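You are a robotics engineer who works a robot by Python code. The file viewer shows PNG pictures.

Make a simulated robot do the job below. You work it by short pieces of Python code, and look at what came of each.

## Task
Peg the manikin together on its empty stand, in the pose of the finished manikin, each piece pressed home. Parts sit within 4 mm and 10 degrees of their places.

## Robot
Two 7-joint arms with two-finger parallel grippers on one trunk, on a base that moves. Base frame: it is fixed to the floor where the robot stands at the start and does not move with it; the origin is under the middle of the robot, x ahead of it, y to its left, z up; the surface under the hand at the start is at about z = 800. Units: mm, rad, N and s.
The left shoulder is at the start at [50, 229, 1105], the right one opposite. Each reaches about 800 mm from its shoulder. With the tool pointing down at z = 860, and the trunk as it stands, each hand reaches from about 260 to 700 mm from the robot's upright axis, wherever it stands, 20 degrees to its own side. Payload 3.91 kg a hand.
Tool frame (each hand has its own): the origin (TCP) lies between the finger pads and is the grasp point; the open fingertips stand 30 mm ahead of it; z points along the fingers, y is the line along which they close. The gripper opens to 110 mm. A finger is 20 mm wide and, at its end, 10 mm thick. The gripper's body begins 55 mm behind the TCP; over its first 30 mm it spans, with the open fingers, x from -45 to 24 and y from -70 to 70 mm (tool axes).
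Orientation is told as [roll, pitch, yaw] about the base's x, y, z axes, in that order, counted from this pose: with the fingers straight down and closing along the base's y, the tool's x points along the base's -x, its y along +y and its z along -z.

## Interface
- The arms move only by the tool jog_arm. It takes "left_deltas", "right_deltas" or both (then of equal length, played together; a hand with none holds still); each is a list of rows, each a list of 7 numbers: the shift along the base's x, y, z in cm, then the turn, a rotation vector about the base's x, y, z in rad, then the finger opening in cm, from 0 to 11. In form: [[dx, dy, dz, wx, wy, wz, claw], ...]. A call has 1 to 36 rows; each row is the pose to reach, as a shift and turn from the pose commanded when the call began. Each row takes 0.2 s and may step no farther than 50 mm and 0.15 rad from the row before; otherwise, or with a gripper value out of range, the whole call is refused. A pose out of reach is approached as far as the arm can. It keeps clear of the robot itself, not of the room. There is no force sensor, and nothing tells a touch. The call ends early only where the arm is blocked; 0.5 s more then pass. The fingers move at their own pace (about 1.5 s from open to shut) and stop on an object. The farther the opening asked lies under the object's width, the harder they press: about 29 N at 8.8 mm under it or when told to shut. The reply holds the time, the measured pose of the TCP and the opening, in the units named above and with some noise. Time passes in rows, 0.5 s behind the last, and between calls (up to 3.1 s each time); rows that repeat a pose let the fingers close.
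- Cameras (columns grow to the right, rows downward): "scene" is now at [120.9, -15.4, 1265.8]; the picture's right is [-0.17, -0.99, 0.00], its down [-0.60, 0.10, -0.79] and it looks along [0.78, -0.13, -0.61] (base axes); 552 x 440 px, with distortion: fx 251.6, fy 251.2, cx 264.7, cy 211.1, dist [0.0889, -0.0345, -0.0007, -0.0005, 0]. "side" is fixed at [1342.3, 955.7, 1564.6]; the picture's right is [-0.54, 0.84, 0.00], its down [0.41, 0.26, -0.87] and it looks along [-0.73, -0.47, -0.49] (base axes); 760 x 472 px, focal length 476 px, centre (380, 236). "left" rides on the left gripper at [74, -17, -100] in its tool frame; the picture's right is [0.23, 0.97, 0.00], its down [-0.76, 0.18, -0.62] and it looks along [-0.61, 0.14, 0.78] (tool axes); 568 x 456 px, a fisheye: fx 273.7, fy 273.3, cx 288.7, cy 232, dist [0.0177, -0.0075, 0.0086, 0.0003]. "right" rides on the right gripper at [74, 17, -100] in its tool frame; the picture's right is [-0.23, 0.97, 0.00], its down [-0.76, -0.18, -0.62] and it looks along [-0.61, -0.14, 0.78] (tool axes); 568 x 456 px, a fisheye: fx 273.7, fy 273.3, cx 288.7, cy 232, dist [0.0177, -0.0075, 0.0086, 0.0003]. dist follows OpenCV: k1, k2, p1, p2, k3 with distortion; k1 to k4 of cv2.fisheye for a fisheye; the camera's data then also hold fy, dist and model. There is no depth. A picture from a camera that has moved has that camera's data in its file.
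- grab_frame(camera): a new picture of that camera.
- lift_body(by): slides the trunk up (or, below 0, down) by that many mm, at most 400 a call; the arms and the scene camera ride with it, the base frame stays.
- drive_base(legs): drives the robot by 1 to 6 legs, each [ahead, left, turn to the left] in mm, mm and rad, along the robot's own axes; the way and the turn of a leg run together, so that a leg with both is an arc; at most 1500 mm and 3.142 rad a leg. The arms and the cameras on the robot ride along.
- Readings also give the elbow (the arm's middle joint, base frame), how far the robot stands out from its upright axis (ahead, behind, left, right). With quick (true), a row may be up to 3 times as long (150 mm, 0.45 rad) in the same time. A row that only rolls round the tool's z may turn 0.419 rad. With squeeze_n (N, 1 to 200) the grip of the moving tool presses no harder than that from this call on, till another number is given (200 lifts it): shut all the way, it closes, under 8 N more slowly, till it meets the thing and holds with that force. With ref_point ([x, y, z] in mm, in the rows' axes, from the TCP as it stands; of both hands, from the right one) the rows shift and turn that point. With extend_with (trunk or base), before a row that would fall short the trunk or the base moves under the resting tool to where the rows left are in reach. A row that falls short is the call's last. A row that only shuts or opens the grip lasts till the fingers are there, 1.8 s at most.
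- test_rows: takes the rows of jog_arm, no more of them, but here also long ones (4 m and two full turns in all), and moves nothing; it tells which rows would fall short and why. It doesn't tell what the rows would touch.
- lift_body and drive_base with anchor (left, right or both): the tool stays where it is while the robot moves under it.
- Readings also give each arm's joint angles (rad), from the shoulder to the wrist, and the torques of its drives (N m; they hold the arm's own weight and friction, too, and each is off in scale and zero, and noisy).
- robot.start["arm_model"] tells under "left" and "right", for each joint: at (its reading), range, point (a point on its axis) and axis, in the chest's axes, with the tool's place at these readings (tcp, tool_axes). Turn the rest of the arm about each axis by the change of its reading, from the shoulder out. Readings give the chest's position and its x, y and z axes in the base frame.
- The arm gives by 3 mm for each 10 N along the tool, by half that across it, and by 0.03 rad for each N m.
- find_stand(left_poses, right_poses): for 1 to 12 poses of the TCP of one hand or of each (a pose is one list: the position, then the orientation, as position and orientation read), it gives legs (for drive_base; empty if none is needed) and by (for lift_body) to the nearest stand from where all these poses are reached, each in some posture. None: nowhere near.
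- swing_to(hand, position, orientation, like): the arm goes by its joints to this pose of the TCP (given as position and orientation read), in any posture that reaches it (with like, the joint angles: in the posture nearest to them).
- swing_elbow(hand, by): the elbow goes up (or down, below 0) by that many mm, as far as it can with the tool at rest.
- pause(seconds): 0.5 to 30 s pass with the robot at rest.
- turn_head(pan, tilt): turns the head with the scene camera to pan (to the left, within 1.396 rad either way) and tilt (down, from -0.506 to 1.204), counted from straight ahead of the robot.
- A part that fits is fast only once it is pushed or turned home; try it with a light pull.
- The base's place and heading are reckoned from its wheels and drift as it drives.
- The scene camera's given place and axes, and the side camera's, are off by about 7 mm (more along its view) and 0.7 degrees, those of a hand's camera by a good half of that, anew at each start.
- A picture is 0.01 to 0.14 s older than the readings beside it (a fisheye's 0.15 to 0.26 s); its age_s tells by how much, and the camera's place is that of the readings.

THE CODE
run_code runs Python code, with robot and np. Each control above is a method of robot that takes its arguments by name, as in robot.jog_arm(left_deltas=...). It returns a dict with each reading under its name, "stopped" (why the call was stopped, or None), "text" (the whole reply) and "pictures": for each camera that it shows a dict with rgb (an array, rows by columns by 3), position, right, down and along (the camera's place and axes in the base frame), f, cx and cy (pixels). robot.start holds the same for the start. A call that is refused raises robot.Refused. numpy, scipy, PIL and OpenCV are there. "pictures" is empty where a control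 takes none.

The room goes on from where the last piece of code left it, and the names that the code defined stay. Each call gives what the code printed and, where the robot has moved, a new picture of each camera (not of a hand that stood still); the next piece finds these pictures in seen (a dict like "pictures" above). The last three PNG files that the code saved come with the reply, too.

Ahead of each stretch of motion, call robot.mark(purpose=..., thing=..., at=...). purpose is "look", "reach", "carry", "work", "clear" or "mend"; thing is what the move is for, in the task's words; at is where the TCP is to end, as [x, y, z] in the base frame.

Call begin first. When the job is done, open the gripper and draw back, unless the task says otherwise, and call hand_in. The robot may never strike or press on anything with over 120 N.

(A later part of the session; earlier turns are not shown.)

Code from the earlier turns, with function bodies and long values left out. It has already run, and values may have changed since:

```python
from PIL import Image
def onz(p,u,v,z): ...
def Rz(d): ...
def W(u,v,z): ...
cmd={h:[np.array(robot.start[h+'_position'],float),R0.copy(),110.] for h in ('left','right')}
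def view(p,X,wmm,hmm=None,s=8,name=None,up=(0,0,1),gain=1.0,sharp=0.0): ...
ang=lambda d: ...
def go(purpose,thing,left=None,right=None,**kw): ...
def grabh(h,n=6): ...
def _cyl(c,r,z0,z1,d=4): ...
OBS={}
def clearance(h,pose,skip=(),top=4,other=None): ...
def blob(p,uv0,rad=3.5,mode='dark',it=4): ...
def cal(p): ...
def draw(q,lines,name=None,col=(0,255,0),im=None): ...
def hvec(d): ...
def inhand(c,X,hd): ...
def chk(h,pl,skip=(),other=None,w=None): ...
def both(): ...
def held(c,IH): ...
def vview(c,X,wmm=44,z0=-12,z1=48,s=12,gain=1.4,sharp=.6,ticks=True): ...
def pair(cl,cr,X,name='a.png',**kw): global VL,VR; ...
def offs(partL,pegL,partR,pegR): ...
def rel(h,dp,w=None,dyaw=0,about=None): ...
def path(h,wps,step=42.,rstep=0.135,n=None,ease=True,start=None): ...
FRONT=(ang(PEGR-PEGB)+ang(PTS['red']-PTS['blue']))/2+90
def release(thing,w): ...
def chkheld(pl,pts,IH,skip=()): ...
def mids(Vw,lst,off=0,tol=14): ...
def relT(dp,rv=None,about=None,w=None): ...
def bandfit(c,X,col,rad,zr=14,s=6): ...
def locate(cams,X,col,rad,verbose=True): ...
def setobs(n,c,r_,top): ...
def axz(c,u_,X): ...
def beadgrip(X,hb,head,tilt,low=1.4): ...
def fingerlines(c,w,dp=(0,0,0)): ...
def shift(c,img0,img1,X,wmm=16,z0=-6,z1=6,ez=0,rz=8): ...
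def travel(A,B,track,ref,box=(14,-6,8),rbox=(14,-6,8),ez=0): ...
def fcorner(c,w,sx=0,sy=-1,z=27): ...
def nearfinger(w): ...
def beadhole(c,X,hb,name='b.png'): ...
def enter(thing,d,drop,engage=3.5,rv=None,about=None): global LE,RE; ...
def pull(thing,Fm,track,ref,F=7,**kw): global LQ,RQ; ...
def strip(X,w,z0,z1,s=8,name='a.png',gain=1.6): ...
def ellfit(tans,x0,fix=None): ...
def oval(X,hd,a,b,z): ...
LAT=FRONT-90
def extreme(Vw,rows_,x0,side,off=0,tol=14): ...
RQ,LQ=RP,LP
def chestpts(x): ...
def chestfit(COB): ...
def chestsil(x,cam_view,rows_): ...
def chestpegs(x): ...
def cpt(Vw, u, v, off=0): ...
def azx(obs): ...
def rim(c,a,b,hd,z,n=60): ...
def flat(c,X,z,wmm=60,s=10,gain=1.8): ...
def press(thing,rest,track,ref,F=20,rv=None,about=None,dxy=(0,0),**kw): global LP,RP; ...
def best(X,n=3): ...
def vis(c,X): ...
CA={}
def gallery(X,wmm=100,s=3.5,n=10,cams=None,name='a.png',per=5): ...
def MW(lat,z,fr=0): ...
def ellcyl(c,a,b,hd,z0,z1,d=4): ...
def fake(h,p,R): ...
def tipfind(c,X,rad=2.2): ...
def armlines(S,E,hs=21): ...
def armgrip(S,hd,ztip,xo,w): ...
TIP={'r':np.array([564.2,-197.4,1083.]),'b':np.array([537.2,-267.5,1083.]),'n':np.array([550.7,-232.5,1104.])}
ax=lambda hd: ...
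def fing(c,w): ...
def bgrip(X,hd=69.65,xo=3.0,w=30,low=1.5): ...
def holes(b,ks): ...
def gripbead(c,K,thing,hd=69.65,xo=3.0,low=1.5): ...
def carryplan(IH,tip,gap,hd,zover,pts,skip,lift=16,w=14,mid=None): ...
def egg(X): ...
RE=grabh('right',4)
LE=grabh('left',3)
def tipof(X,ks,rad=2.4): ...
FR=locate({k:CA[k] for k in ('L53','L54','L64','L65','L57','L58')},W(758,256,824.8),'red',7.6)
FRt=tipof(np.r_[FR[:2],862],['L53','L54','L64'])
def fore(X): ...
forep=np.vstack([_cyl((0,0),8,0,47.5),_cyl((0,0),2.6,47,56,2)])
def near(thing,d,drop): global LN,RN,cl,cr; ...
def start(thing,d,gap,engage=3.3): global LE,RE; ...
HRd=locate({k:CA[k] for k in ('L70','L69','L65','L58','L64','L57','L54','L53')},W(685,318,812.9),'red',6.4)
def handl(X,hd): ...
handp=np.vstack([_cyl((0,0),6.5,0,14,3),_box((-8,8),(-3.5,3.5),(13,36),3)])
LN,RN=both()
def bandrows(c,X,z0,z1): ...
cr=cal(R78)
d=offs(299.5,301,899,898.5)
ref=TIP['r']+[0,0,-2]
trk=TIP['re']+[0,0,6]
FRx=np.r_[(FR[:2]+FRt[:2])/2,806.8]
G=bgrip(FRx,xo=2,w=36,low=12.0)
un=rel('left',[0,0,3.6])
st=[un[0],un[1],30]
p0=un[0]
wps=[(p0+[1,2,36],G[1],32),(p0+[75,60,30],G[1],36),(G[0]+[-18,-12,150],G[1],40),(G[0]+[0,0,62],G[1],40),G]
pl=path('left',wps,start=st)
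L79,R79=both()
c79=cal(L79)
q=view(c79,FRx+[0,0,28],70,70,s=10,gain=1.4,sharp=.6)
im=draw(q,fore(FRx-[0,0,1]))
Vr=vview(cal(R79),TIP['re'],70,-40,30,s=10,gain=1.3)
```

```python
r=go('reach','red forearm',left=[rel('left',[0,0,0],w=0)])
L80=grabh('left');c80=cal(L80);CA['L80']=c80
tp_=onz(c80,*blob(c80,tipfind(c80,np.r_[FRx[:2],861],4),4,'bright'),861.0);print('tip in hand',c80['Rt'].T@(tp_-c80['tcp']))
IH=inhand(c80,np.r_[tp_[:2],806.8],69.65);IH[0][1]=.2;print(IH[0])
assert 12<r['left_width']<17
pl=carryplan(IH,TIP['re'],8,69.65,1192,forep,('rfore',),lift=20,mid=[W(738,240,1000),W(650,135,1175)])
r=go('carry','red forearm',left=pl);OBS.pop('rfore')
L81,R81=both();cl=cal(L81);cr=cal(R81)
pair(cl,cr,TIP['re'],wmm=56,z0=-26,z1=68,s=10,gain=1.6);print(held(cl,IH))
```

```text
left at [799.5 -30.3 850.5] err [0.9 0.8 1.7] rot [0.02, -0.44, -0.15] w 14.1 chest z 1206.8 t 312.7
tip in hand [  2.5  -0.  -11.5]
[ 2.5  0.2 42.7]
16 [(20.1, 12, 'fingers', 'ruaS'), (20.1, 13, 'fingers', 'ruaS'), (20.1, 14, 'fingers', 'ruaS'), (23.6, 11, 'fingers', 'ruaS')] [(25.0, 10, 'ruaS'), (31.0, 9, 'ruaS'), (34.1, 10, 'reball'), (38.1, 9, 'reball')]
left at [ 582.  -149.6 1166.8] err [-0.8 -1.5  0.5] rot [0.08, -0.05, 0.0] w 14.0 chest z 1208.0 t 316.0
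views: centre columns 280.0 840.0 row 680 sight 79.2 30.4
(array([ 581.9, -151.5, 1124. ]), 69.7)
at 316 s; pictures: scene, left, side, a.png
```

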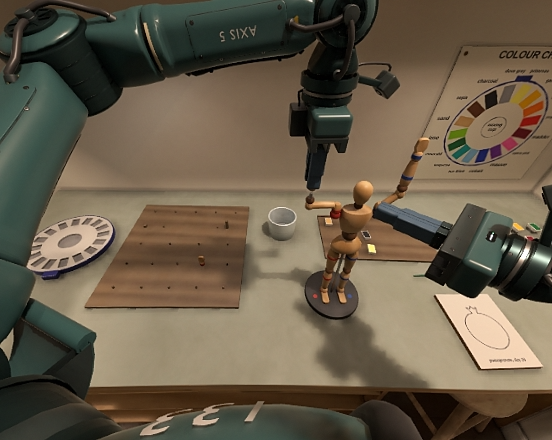

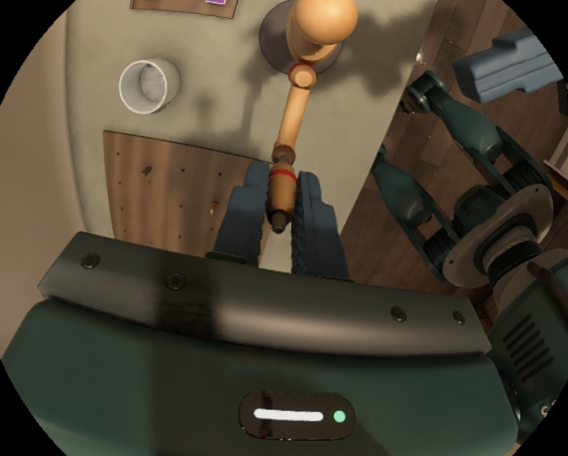

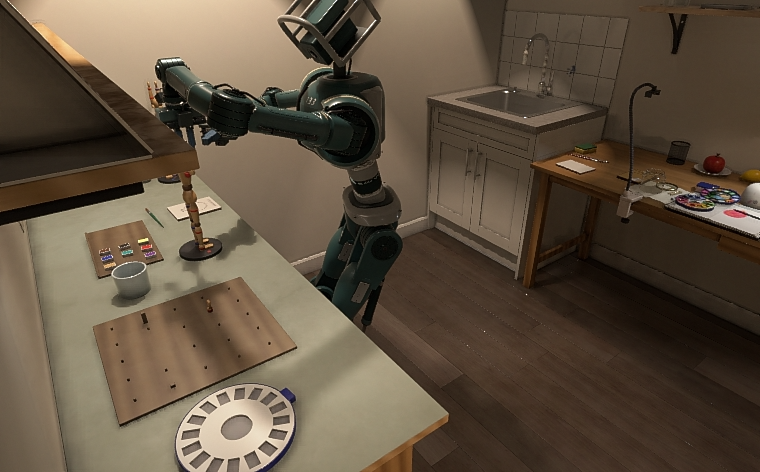

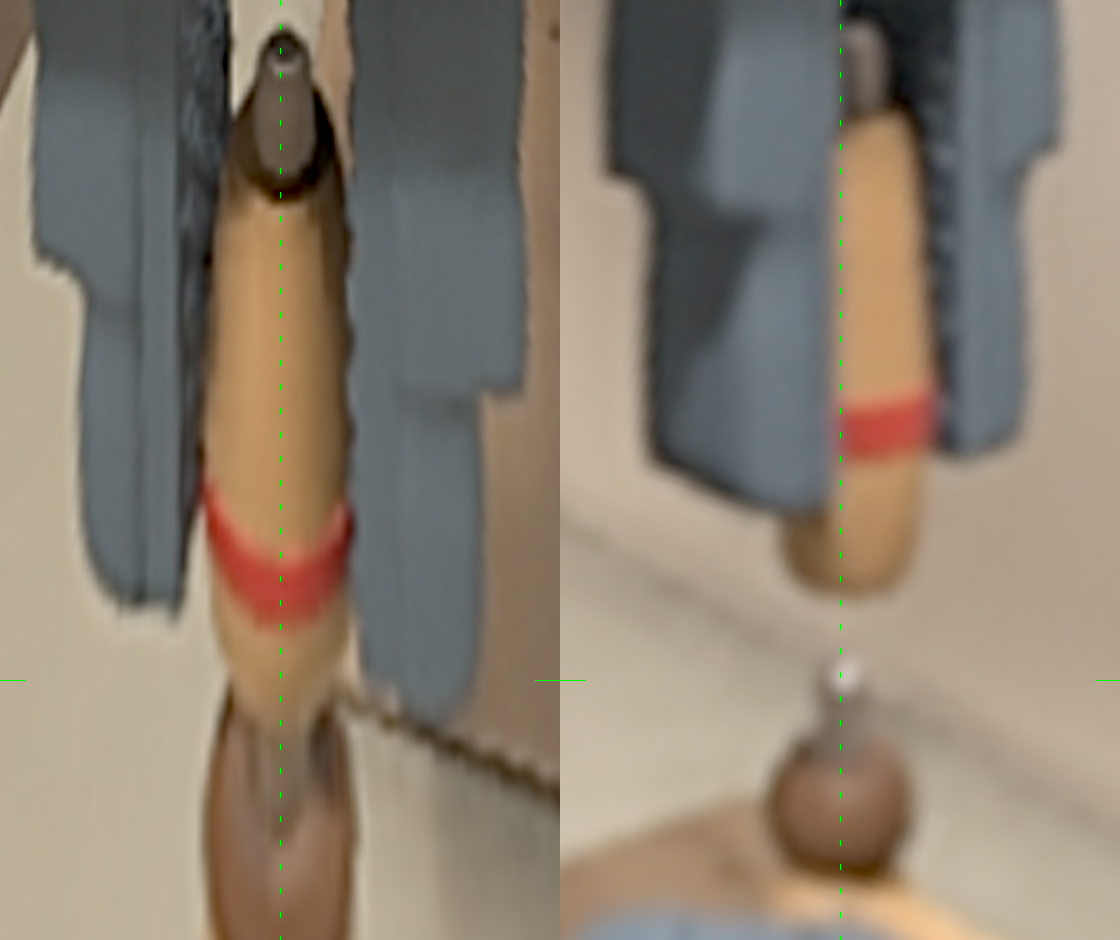

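```python
d=offs(279.5,282,850,845.5);print(d)
near('red forearm',d,6.8)
pair(cl,cr,TIP['re'],wmm=50,z0=-26,z1=32,s=12,gain=1.6);print(held(cl,IH))
```

```text
[-0.4 -0.8  0. ]
left at [ 584.  -149.  1160.8] err [ 0.8 -1.7  1.3] rot [0.08, -0.05, 0.0] w 14.0 chest z 1208.0 t 316.9
views: centre columns 300.0 900.0 row 384 sight 79.2 30.4
(array([ 582.3, -150.4, 1117.6]), 69.7)
at 317 s; pictures: scene, left, side, a.png
```

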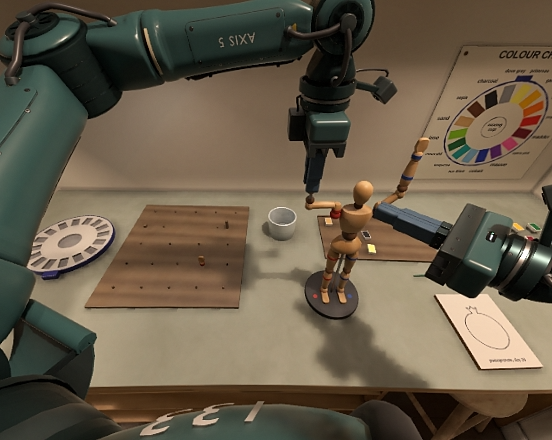

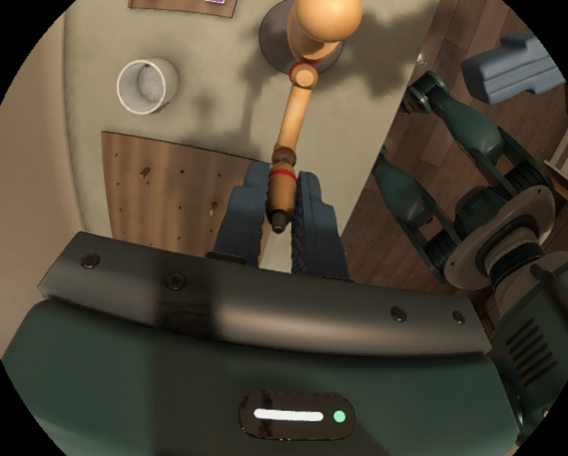

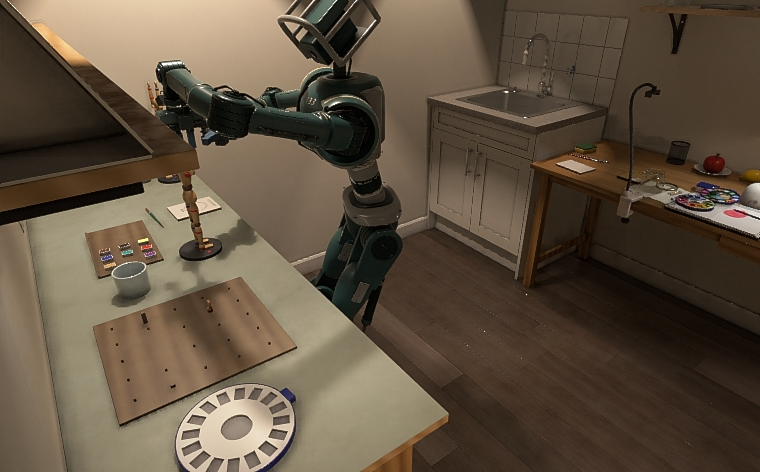

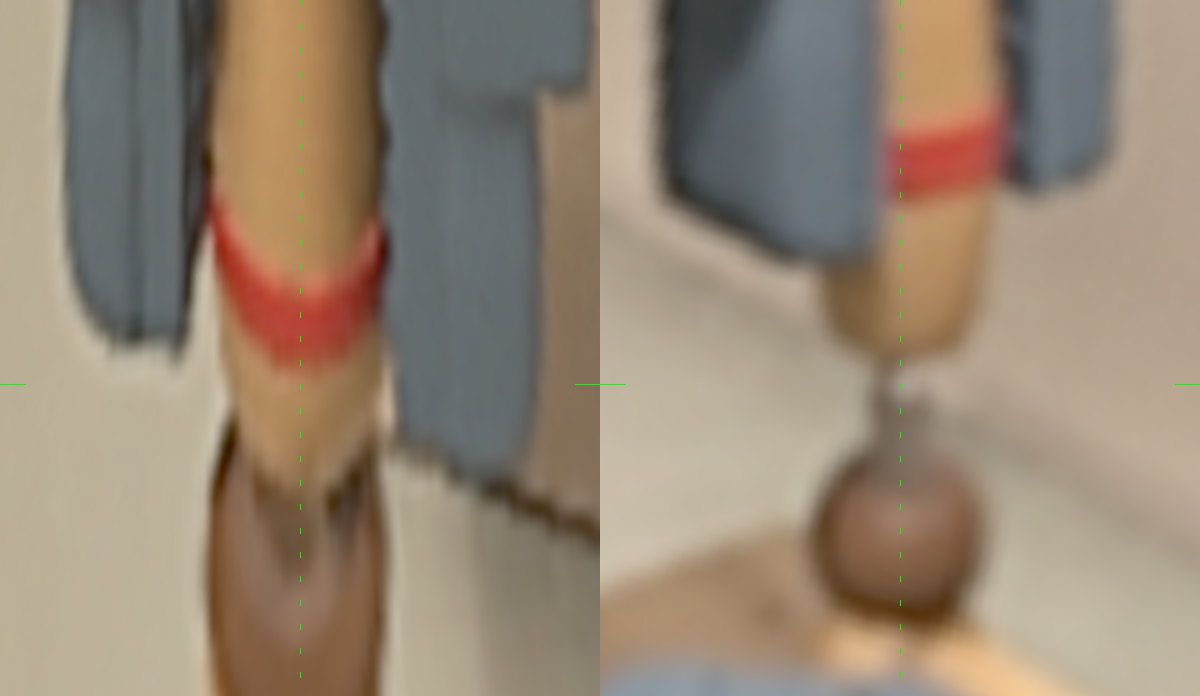

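```python
d=offs(300,300,902,902);print(d)
start('red forearm',d,2.8)
trk=TIP['re']+[0,0,14];ref=TIP['re']+[0,0,-15]
print(shift(cr,RN['rgb'],RE['rgb'],trk,34,-6,12,ez=-6),shift(cr,RN['rgb'],RE['rgb'],ref,22,-8,3,rz=4))
pair(cal(LE),cal(RE),TIP['re'],wmm=50,z0=-26,z1=32,s=12,gain=1.6)
```

```text
[ 0. -0.  0.]
left at [ 582.2 -148.9 1154.9] err [-1.  -1.6  1.5] rot [-0.03, -0.01, -0.11] w 14.0 chest z 1208.0 t 317.8
 entry lag [-1.8  0.1  0.2] [13.3, 1.1, 5.88, -2.81, -0.37, 0.44, 0.02]
(-0.46, -5.96, 0.99) (-0.08, -0.11, 0.99)
views: centre columns 300.0 900.0 row 384 sight 78.7 30.4
at 318 s; pictures: scene, left, side, a.png
```

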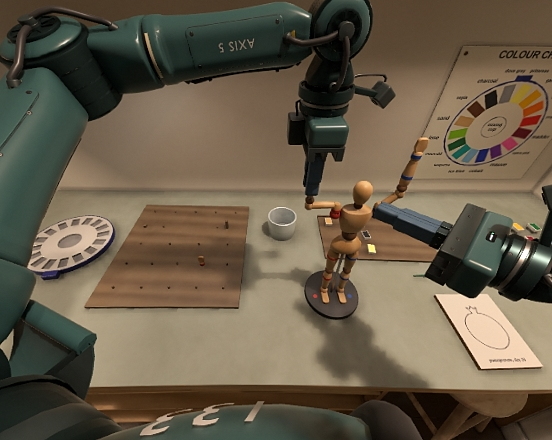

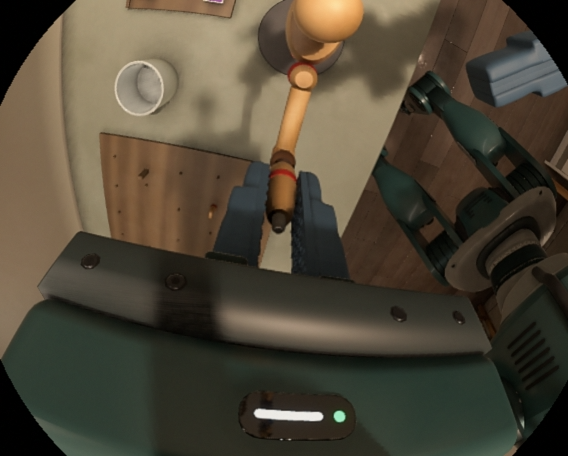

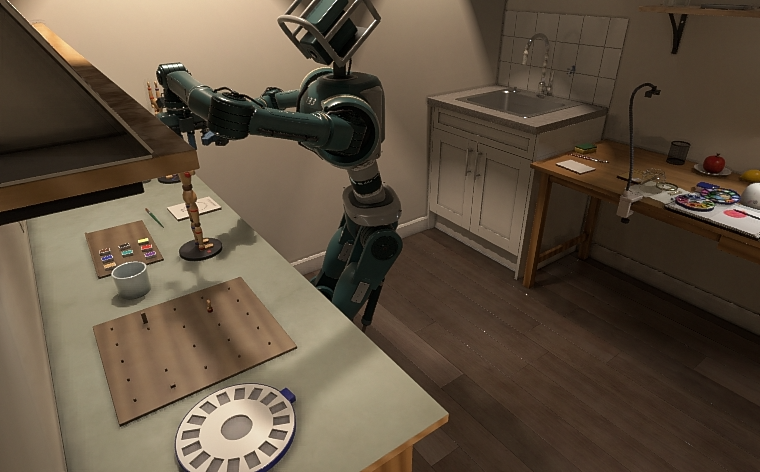

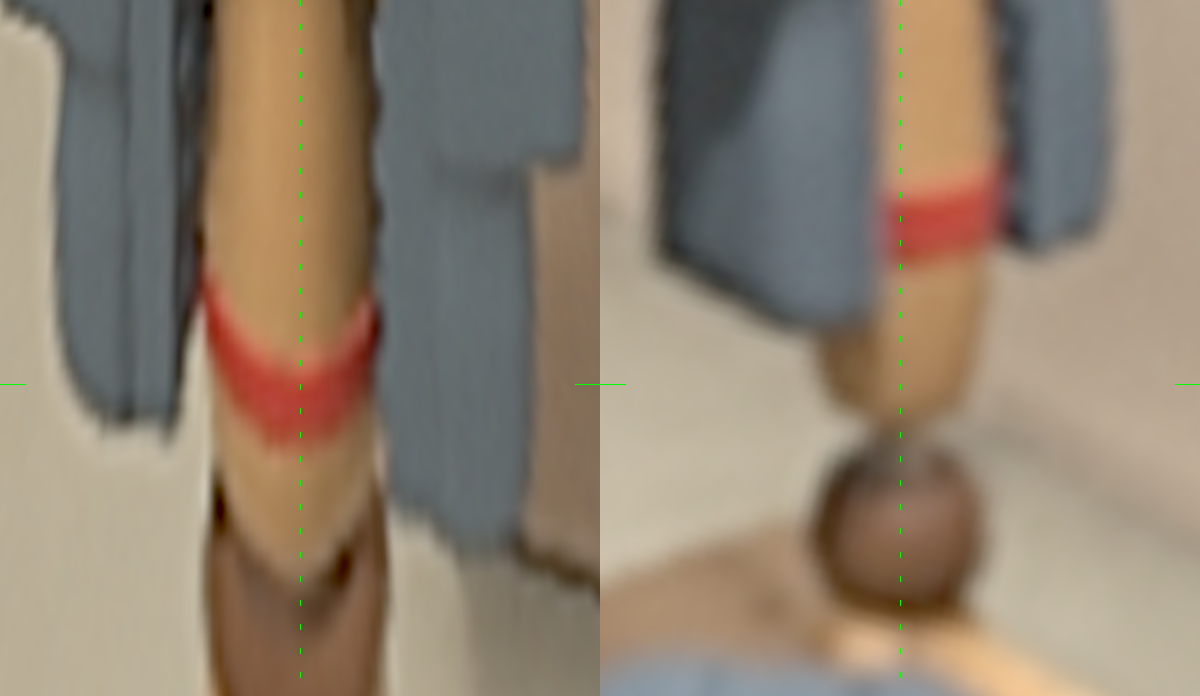

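```python
trk=TIP['re']+[0,0,10]
Fm,dz=press('red forearm',6.0,trk,ref,F=19,dxy=(.3,0),box=(34,-6,12),rbox=(22,-8,2))
print('blue hand moved',shift(cal(RE),RE['rgb'],RP['rgb'],TIP['bw']+[0,0,-3],22,-6,6,rz=4))
pair(cal(LP),cal(RP),TIP['re'],wmm=50,z0=-26,z1=32,s=12,gain=1.6)
```

```text
left at [ 582.7 -148.6 1148.7] err [-0.8 -1.3  7. ] rot [-0.48, 0.1, -0.11] w 14.0 chest z 1208.2 t 318.7
  part (0.45, -6.12, 0.99) reference (0.44, -0.46, 0.97) -> moved up -5.66
 pressed: part -5.7 hand -6.2 of -6.0 force about 20 [9.1, 0.68, 2.33, -1.7, -0.4, 0.54, 0.09]
blue hand moved (-0.27, 0.04, 1.0)
views: centre columns 300.0 900.0 row 384 sight 78.8 30.5
at 319 s; pictures: scene, left, side, a.png
```

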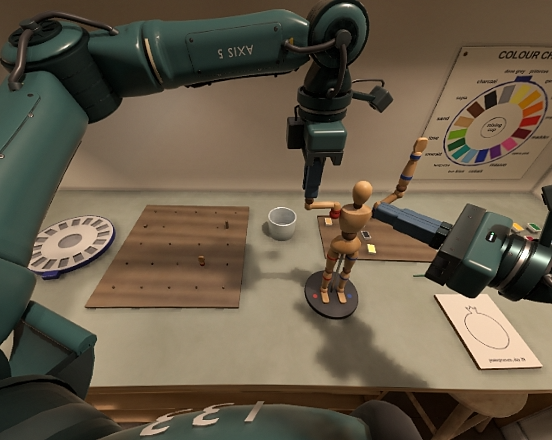

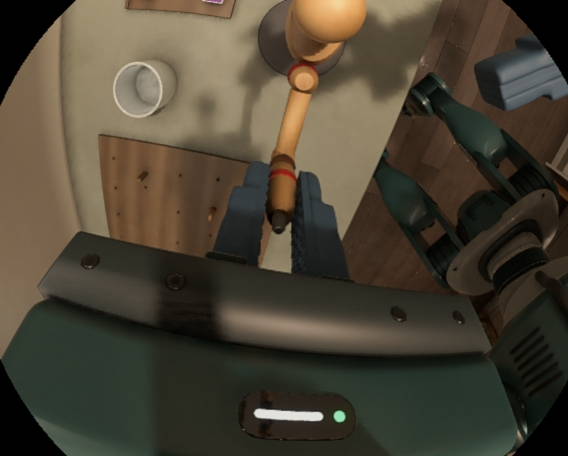

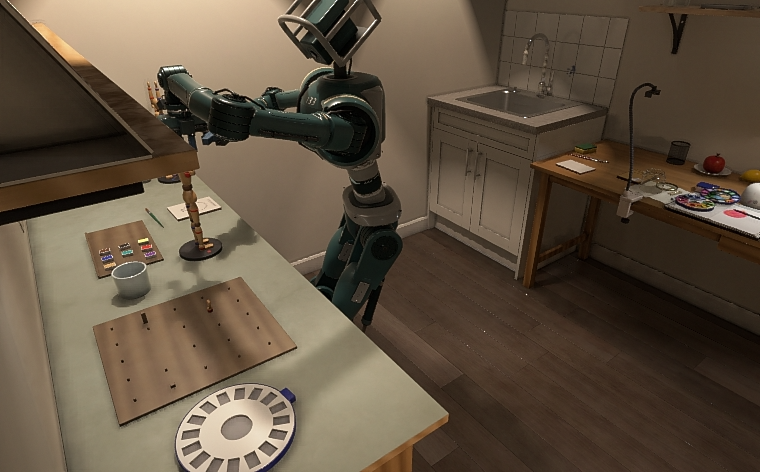

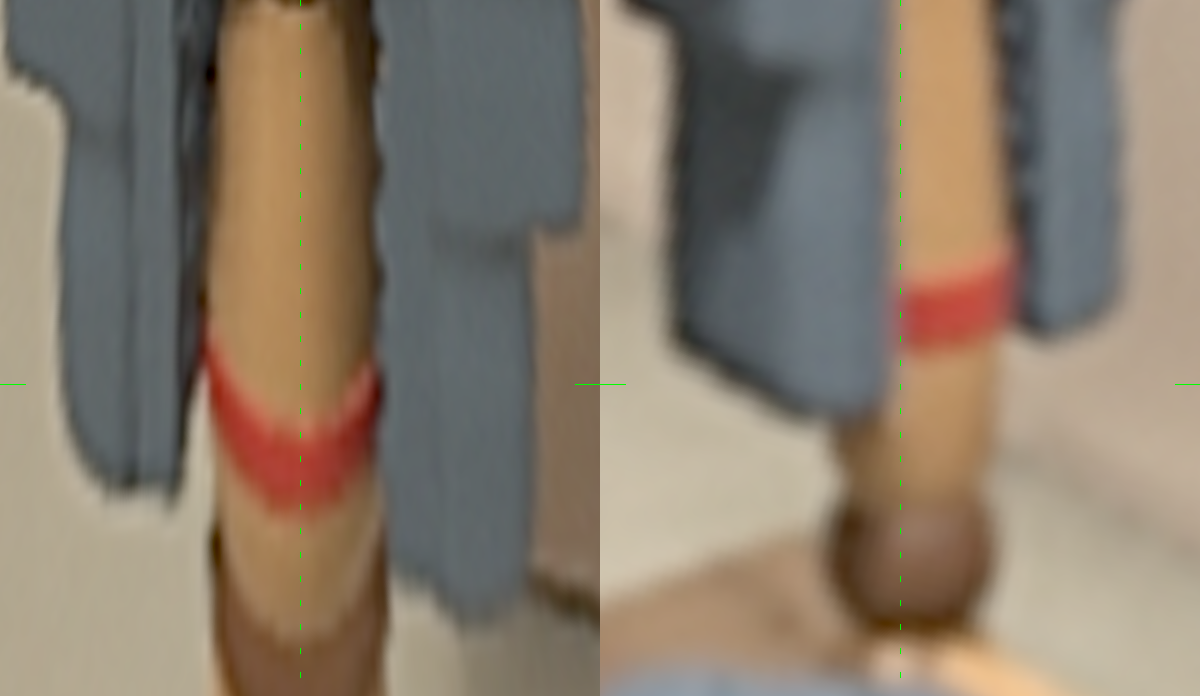

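```python
trk=TIP['re']+[0,0,4]
up=pull('red forearm',20,trk,ref,F=9,box=(34,-6,12),rbox=(22,-8,2))
RPf,RQf=RP,RQ
strip(TIP['re'],46,-28,30,s=8)
```

```text
left at [ 584.2 -147.8 1150.5] err [ 0.7 -0.5  0.1] rot [-0.17, 0.11, 0.0] w 14.0 chest z 1208.9 t 319.6
 pull: hand rose 1.8 [14.38, 1.51, 6.0, -1.8, -0.32, 0.7, 0.06]
  part (-0.75, 0.98, 1.0) reference (-0.76, 1.09, 0.99) -> moved up -0.11
at 320 s; pictures: scene, side, a.png
```

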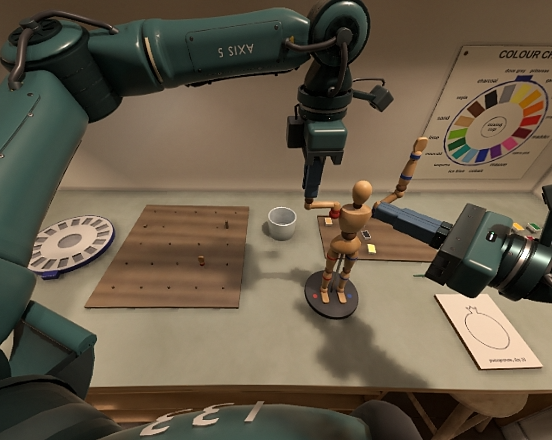

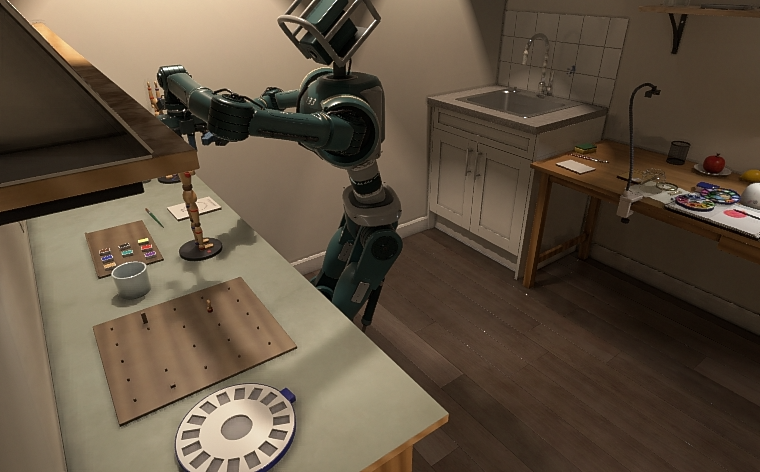

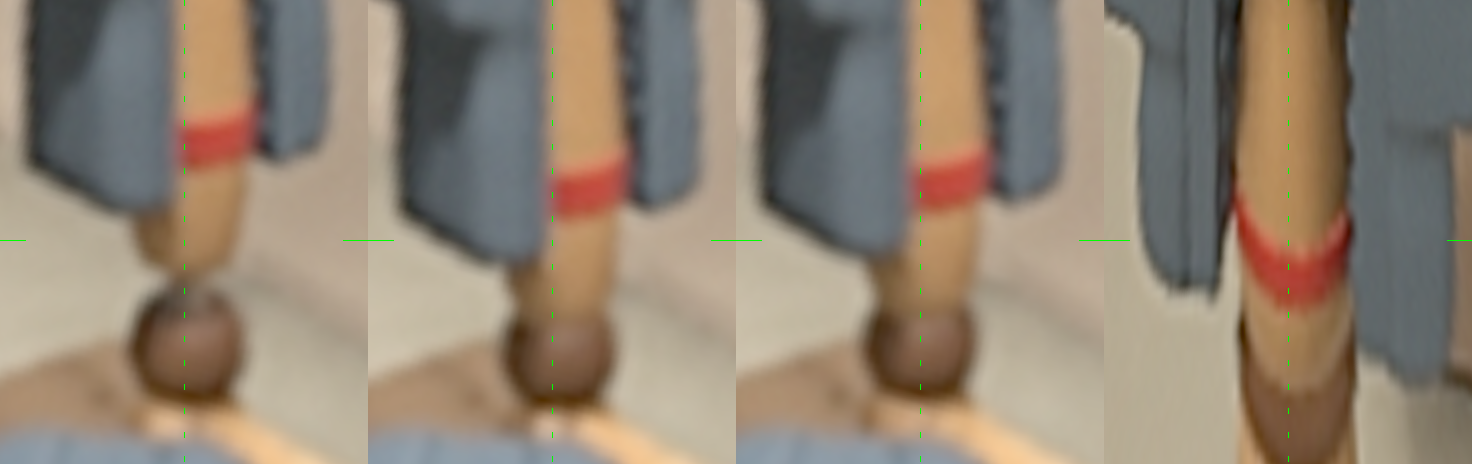

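```python
for nm,X,b in (('shoulder',TIP['r']+[0,0,-2],(20,-14,14)),('rod',TIP['r']+hvec(LAT)*28+[0,0,9],(16,-8,8)),('head',TIP['n']+[0,0,18],(36,-14,22))): print(nm,shift(cal(RP),RP['rgb'],RQ['rgb'],X,*b,rz=4))
OBS['rforeS']=forep+np.r_[TIP['re'][:2],1107.2]
HRx=np.r_[HRd[:2],806.8]
G=bgrip(HRx,hd=69.65,xo=0,w=30,low=17.5)
p0,R0_,_=cmd['left'];st=[p0,R0_,34]
wps=[(p0+[2,4,54],R0_,34),(p0+[55,75,45],G[1],34),(G[0]+[-15,-25,160],G[1],34),(G[0]+[0,0,45],G[1],32),G]
pl=path('left',wps,start=st)
print(len(pl),chk('left',pl[1:],skip=('rhand',),other=cmd['right']),clearance('left',G))
release('red forearm',34)
r=go('reach','red hand',left=pl+[G])
L82,R82=both();c82=cal(L82);CA['L82']=c82
q=view(c82,HRx+[0,0,20],60,60,s=12,gain=1.4,sharp=.6);im=draw(q,handl(HRx,69.65))
Vr=vview(cal(R82),TIP['re'],60,-30,60,s=8,gain=1.3);Image.fromarray(np.hstack([im,Vr['im']])).save('a.png');print(c82['Rt'].T@(HRx-c82['tcp']))
print('forearm band',shift(cal(RP),RQ['rgb'],R82['rgb'],TIP['re']+[3,-3,6],10,-5,6,rz=4),'ball',shift(cal(RP),RQ['rgb'],R82['rgb'],ref,22,-8,2,rz=4))
```

```text
shoulder (-0.92, 0.67, 0.99)
rod (0.0, 0.2, 1.0)
head (-1.04, 0.52, 1.0)
16 [(17.2, 0, 'fingers', 'rforeS'), (32.7, 1, 'fingers', 'rforeS'), (72.6, 2, 'fingers', 'rforeS'), (97.1, 5, 'cam', 'rforeS')] [(6.9, 'fingers', 'rhand'), (18.3, 'fingers', 'board level'), (66.3, 'body', 'rhand'), (102.6, 'body', 'post')]
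left at [ 583.8 -146.5 1151.3] err [0.3 0.8 0.9] rot [-0.15, 0.16, -0.11] w 34.0 chest z 1209.0 t 320.4
 hand sprang by 0.8
left at [753.   48.9 853.6] err [-0.9 -1.1 -0.7] rot [0.01, -0.31, -0.27] w 30.6 chest z 1209.6 t 324.3
[-0.   0.5 47.1]
forearm band (-0.36, -0.71, 0.84) ball (0.72, -0.86, 0.97)
at 324 s; pictures: scene, left, side, a.png
```

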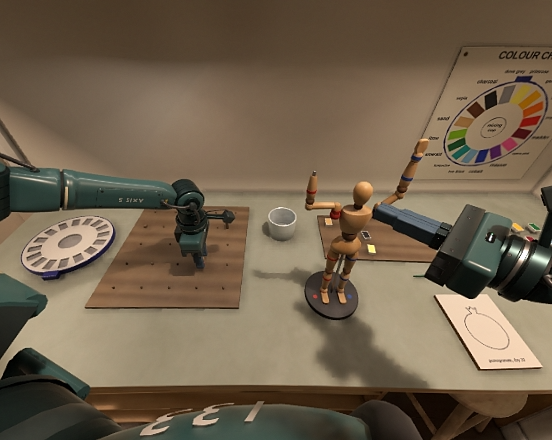

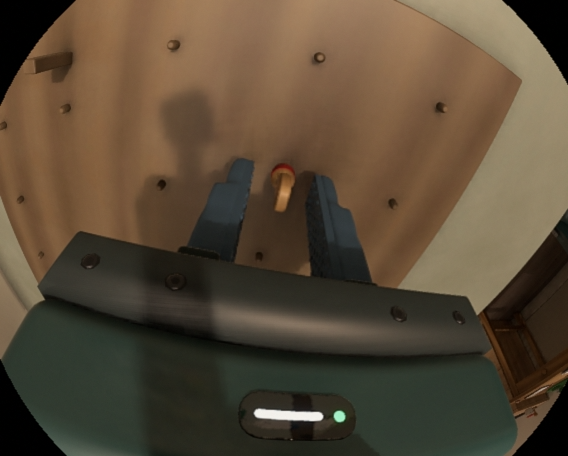

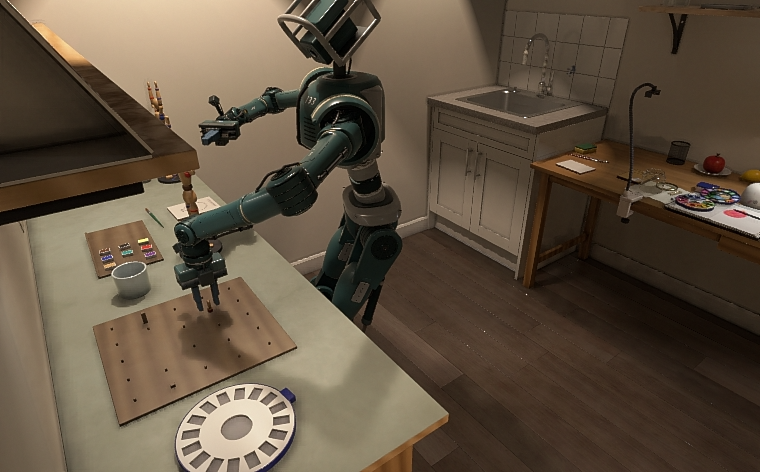

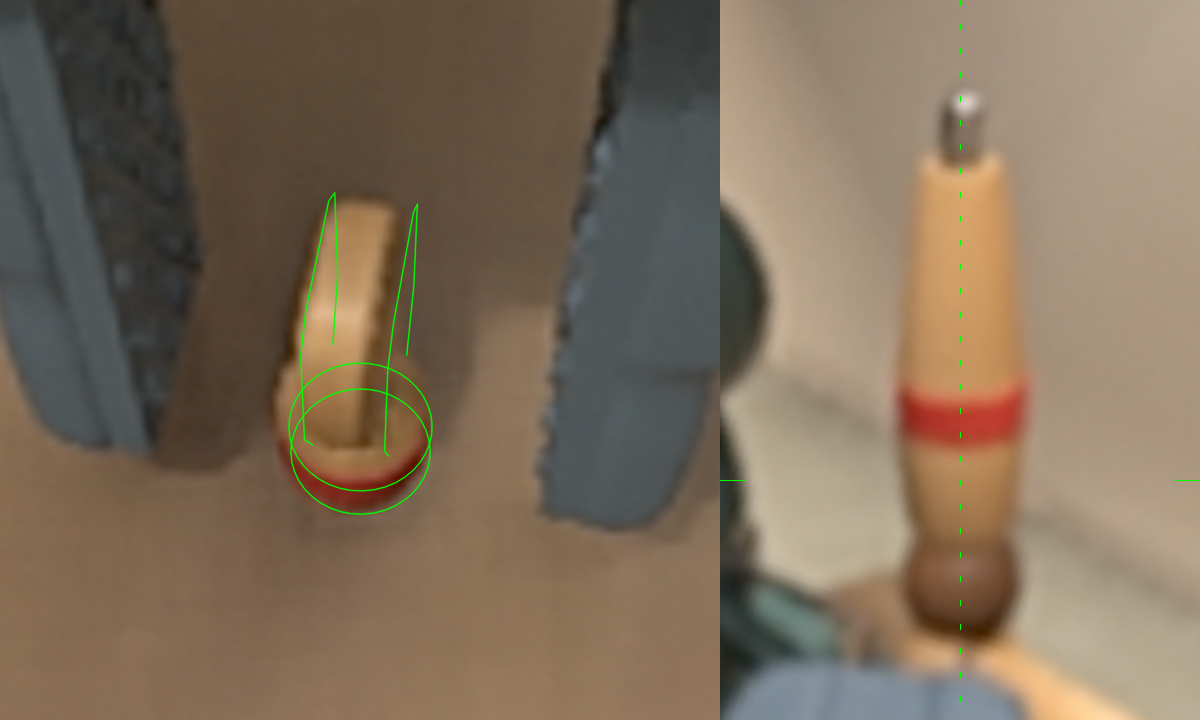

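```python
TIP['rw']=np.r_[TIP['re'][:2],1162.]
a=rel('left',1.2*hvec(FRONT));r=go('reach','red hand',left=[(a[0],a[1],26),(a[0],a[1],0)])
L83=grabh('left');c83=cal(L83)
IH=(np.array([-.5,0,47.2]),c83['Rt'].T@Rz(ang(-c83['Rt'][:,0])))
hb=held(c83,IH)[0]
q=view(c83,HRx+[0,0,20],60,60,s=12,gain=1.6,sharp=.6);draw(q,handl(hb,69.65),'b.png')
assert 4<r['left_width']<9
pl=carryplan(IH,TIP['rw'],8,69.65,1243,handp,('rhand',),lift=20,w=6,mid=[W(675,295,1030),W(625,160,1225)])
r=go('carry','red hand',left=pl);OBS.pop('rhand')
L84,R84=both();cl=cal(L84);cr=cal(R84)
pair(cl,cr,TIP['rw'],wmm=50,z0=-32,z1=40,s=12,gain=1.6);print(held(cl,IH),r['left_joint torques'])
```

```text
left at [754.1  49.9 853.7] err [ 1.4 -0.6 -0.6] rot [-0.1, -0.27, -0.26] w 4.8 chest z 1209.6 t 325.2
18 [(24.0, 14, 'fingers', 'rforeS'), (24.0, 15, 'fingers', 'rforeS'), (24.0, 16, 'fingers', 'rforeS'), (27.4, 13, 'fingers', 'rforeS')] [(23.7, 12, 'rforeS'), (31.8, 11, 'rforeS'), (59.9, 10, 'rforeS'), (70.4, 12, 'ruaS')]
left at [ 582.6 -151.5 1218.5] err [ 1.  -0.7  1.3] rot [-0.29, -0.11, -0.33] w 4.8 chest z 1209.1 t 328.9
views: centre columns 300.0 900.0 row 480 sight 79.2 30.4
(array([ 582.9, -150.9, 1170.9]), 69.4) [14.05, 1.21, 6.51, -2.95, -0.04, 0.04, 0.02]
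at 329 s; pictures: scene, left, side, b.png, a.png
```

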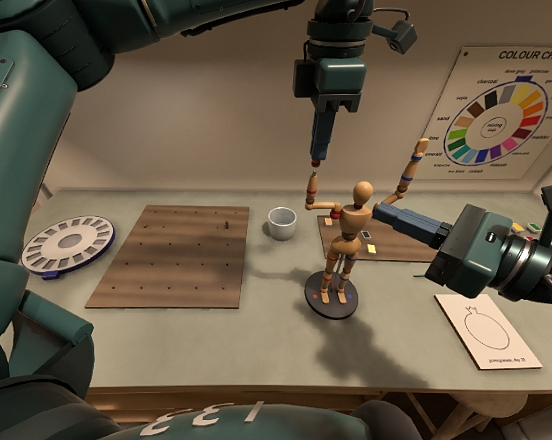

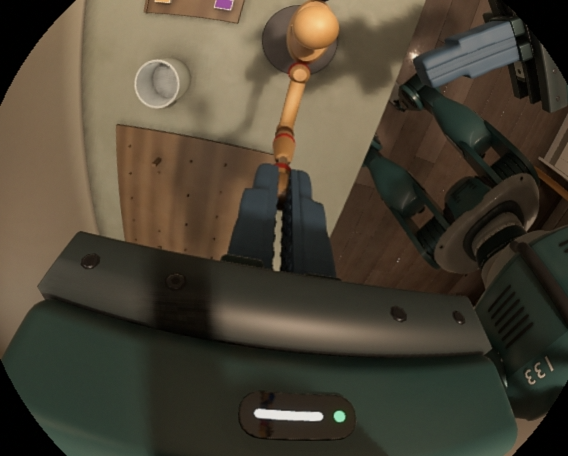

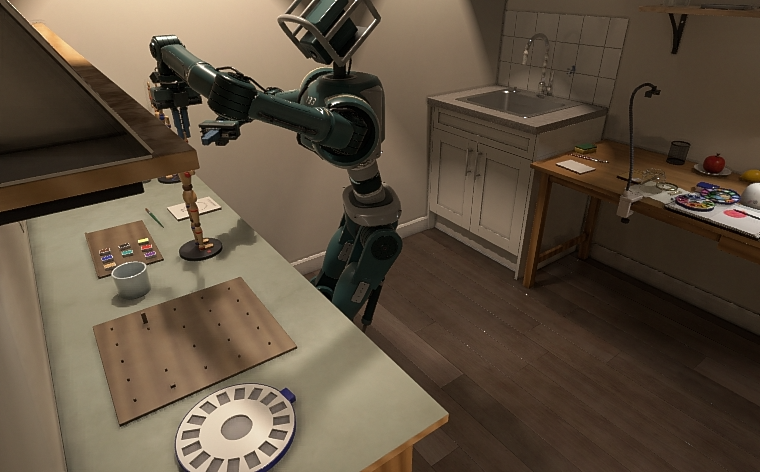

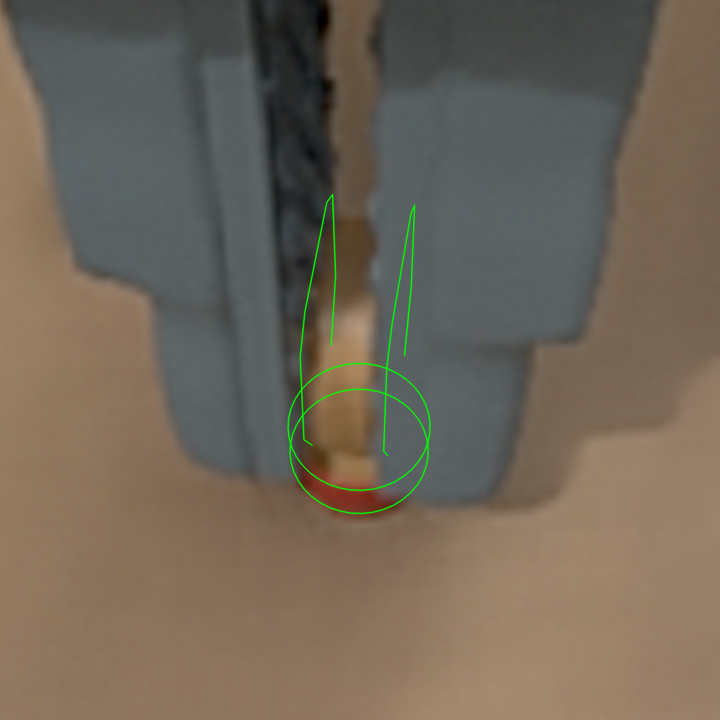

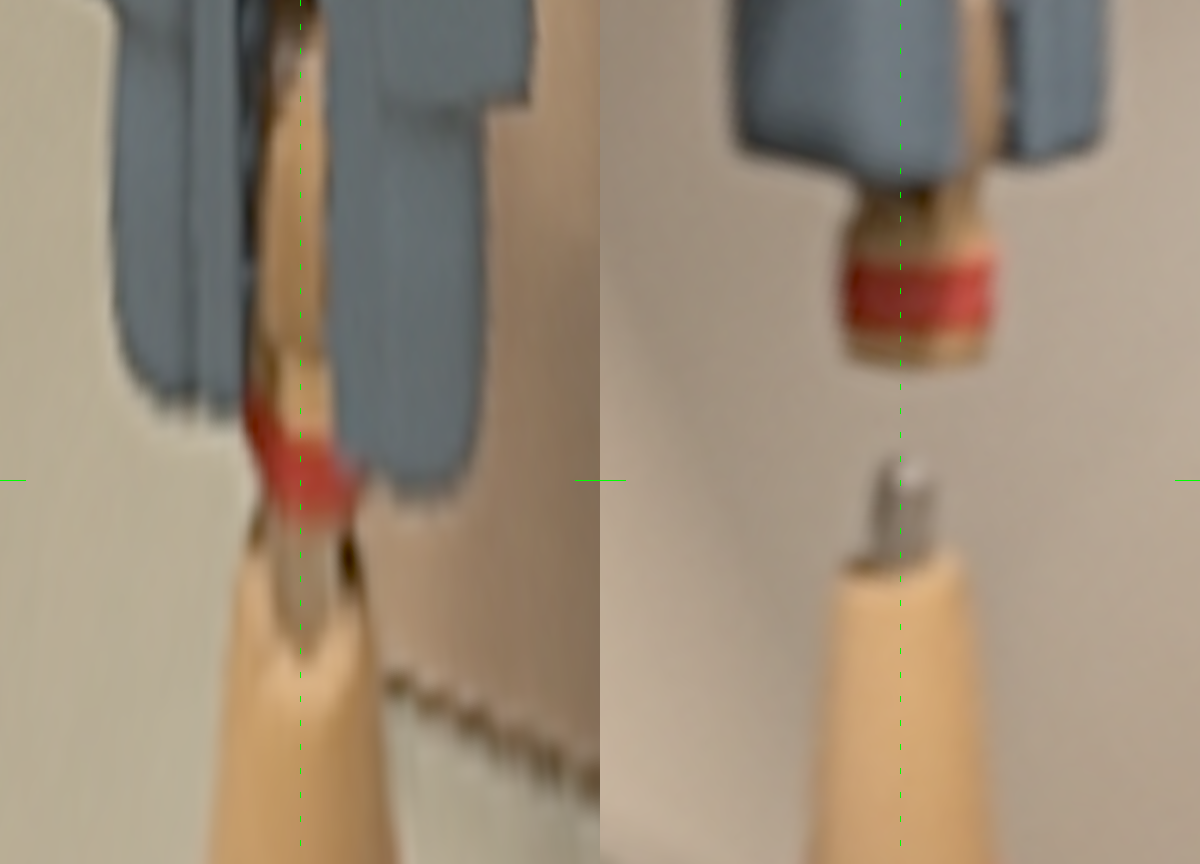

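```python
d=offs(315,301.5,918,903.5);print(d)
near('red hand',d,6.0)
pair(cl,cr,TIP['rw'],wmm=50,z0=-30,z1=30,s=12,gain=1.6);print(held(cl,IH))
```

```text
[ 1.  -0.8  0. ]
left at [ 581.2 -151.4 1210.6] err [ 0.6 -1.4 -0.6] rot [-0.29, -0.11, -0.27] w 4.8 chest z 1209.1 t 329.8
views: centre columns 300.0 900.0 row 360 sight 78.1 30.4
(array([ 581.4, -150.4, 1163.1]), 69.5)
at 330 s; pictures: scene, left, side, a.png
```

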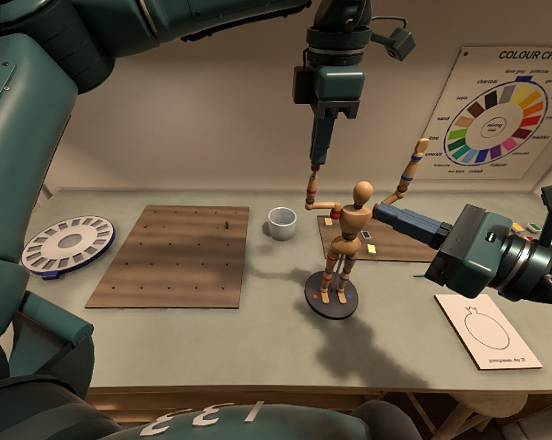

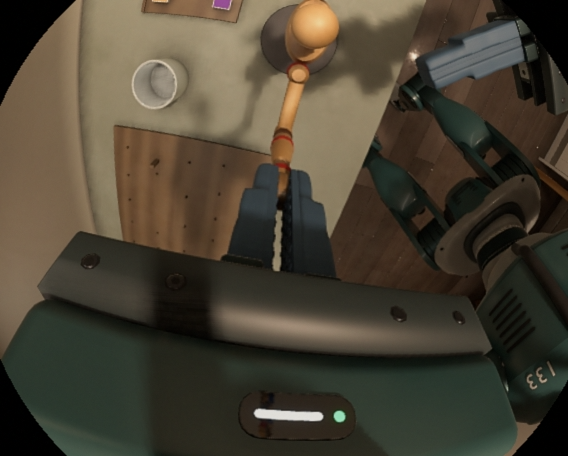

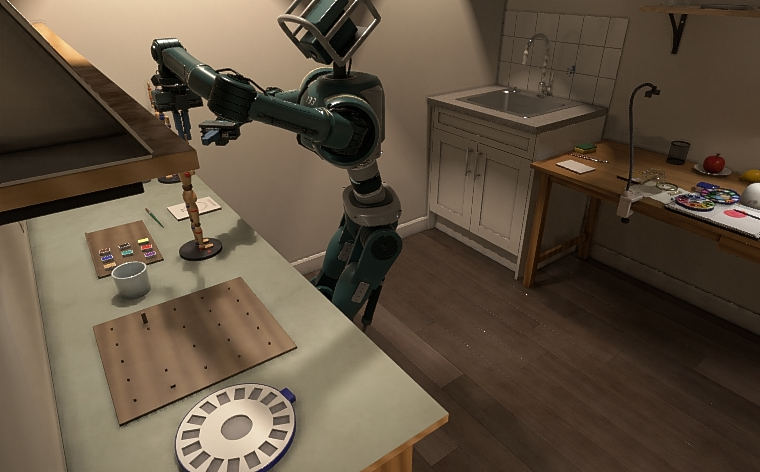

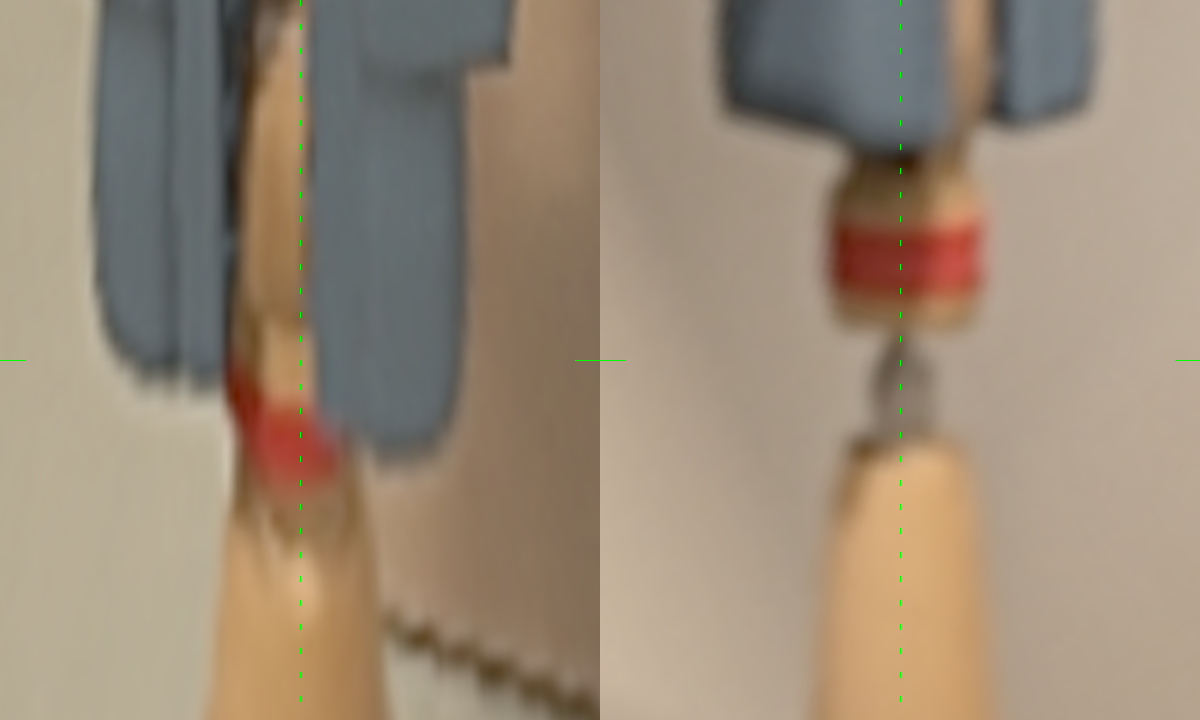

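```python
d=offs(297.5,300,905.5,903.8);print(d)
start('red hand',d,1.8)
trk=TIP['rw']+[0,0,10];ref=TIP['re']+[0,0,8]
print(shift(cr,RN['rgb'],RE['rgb'],trk,30,-6,14,ez=-5),shift(cr,RN['rgb'],RE['rgb'],ref,24,-14,10,rz=4))
pair(cal(LE),cal(RE),TIP['rw'],wmm=50,z0=-30,z1=30,s=12,gain=1.6)
```

```text
[-0.3 -0.3  0. ]
left at [ 582.2 -150.6 1206.6] err [ 1.3 -0.9  0.5] rot [-0.29, -0.11, -0.33] w 4.8 chest z 1209.1 t 330.7
 entry lag [0.7 0.5 1.1] [13.86, 0.97, 5.74, -2.64, -0.06, 0.07, 0.06]
(-0.71, -4.51, 1.0) (-0.28, -0.04, 1.0)
views: centre columns 300.0 900.0 row 360 sight 78.3 30.5
at 331 s; pictures: scene, left, side, a.png
```

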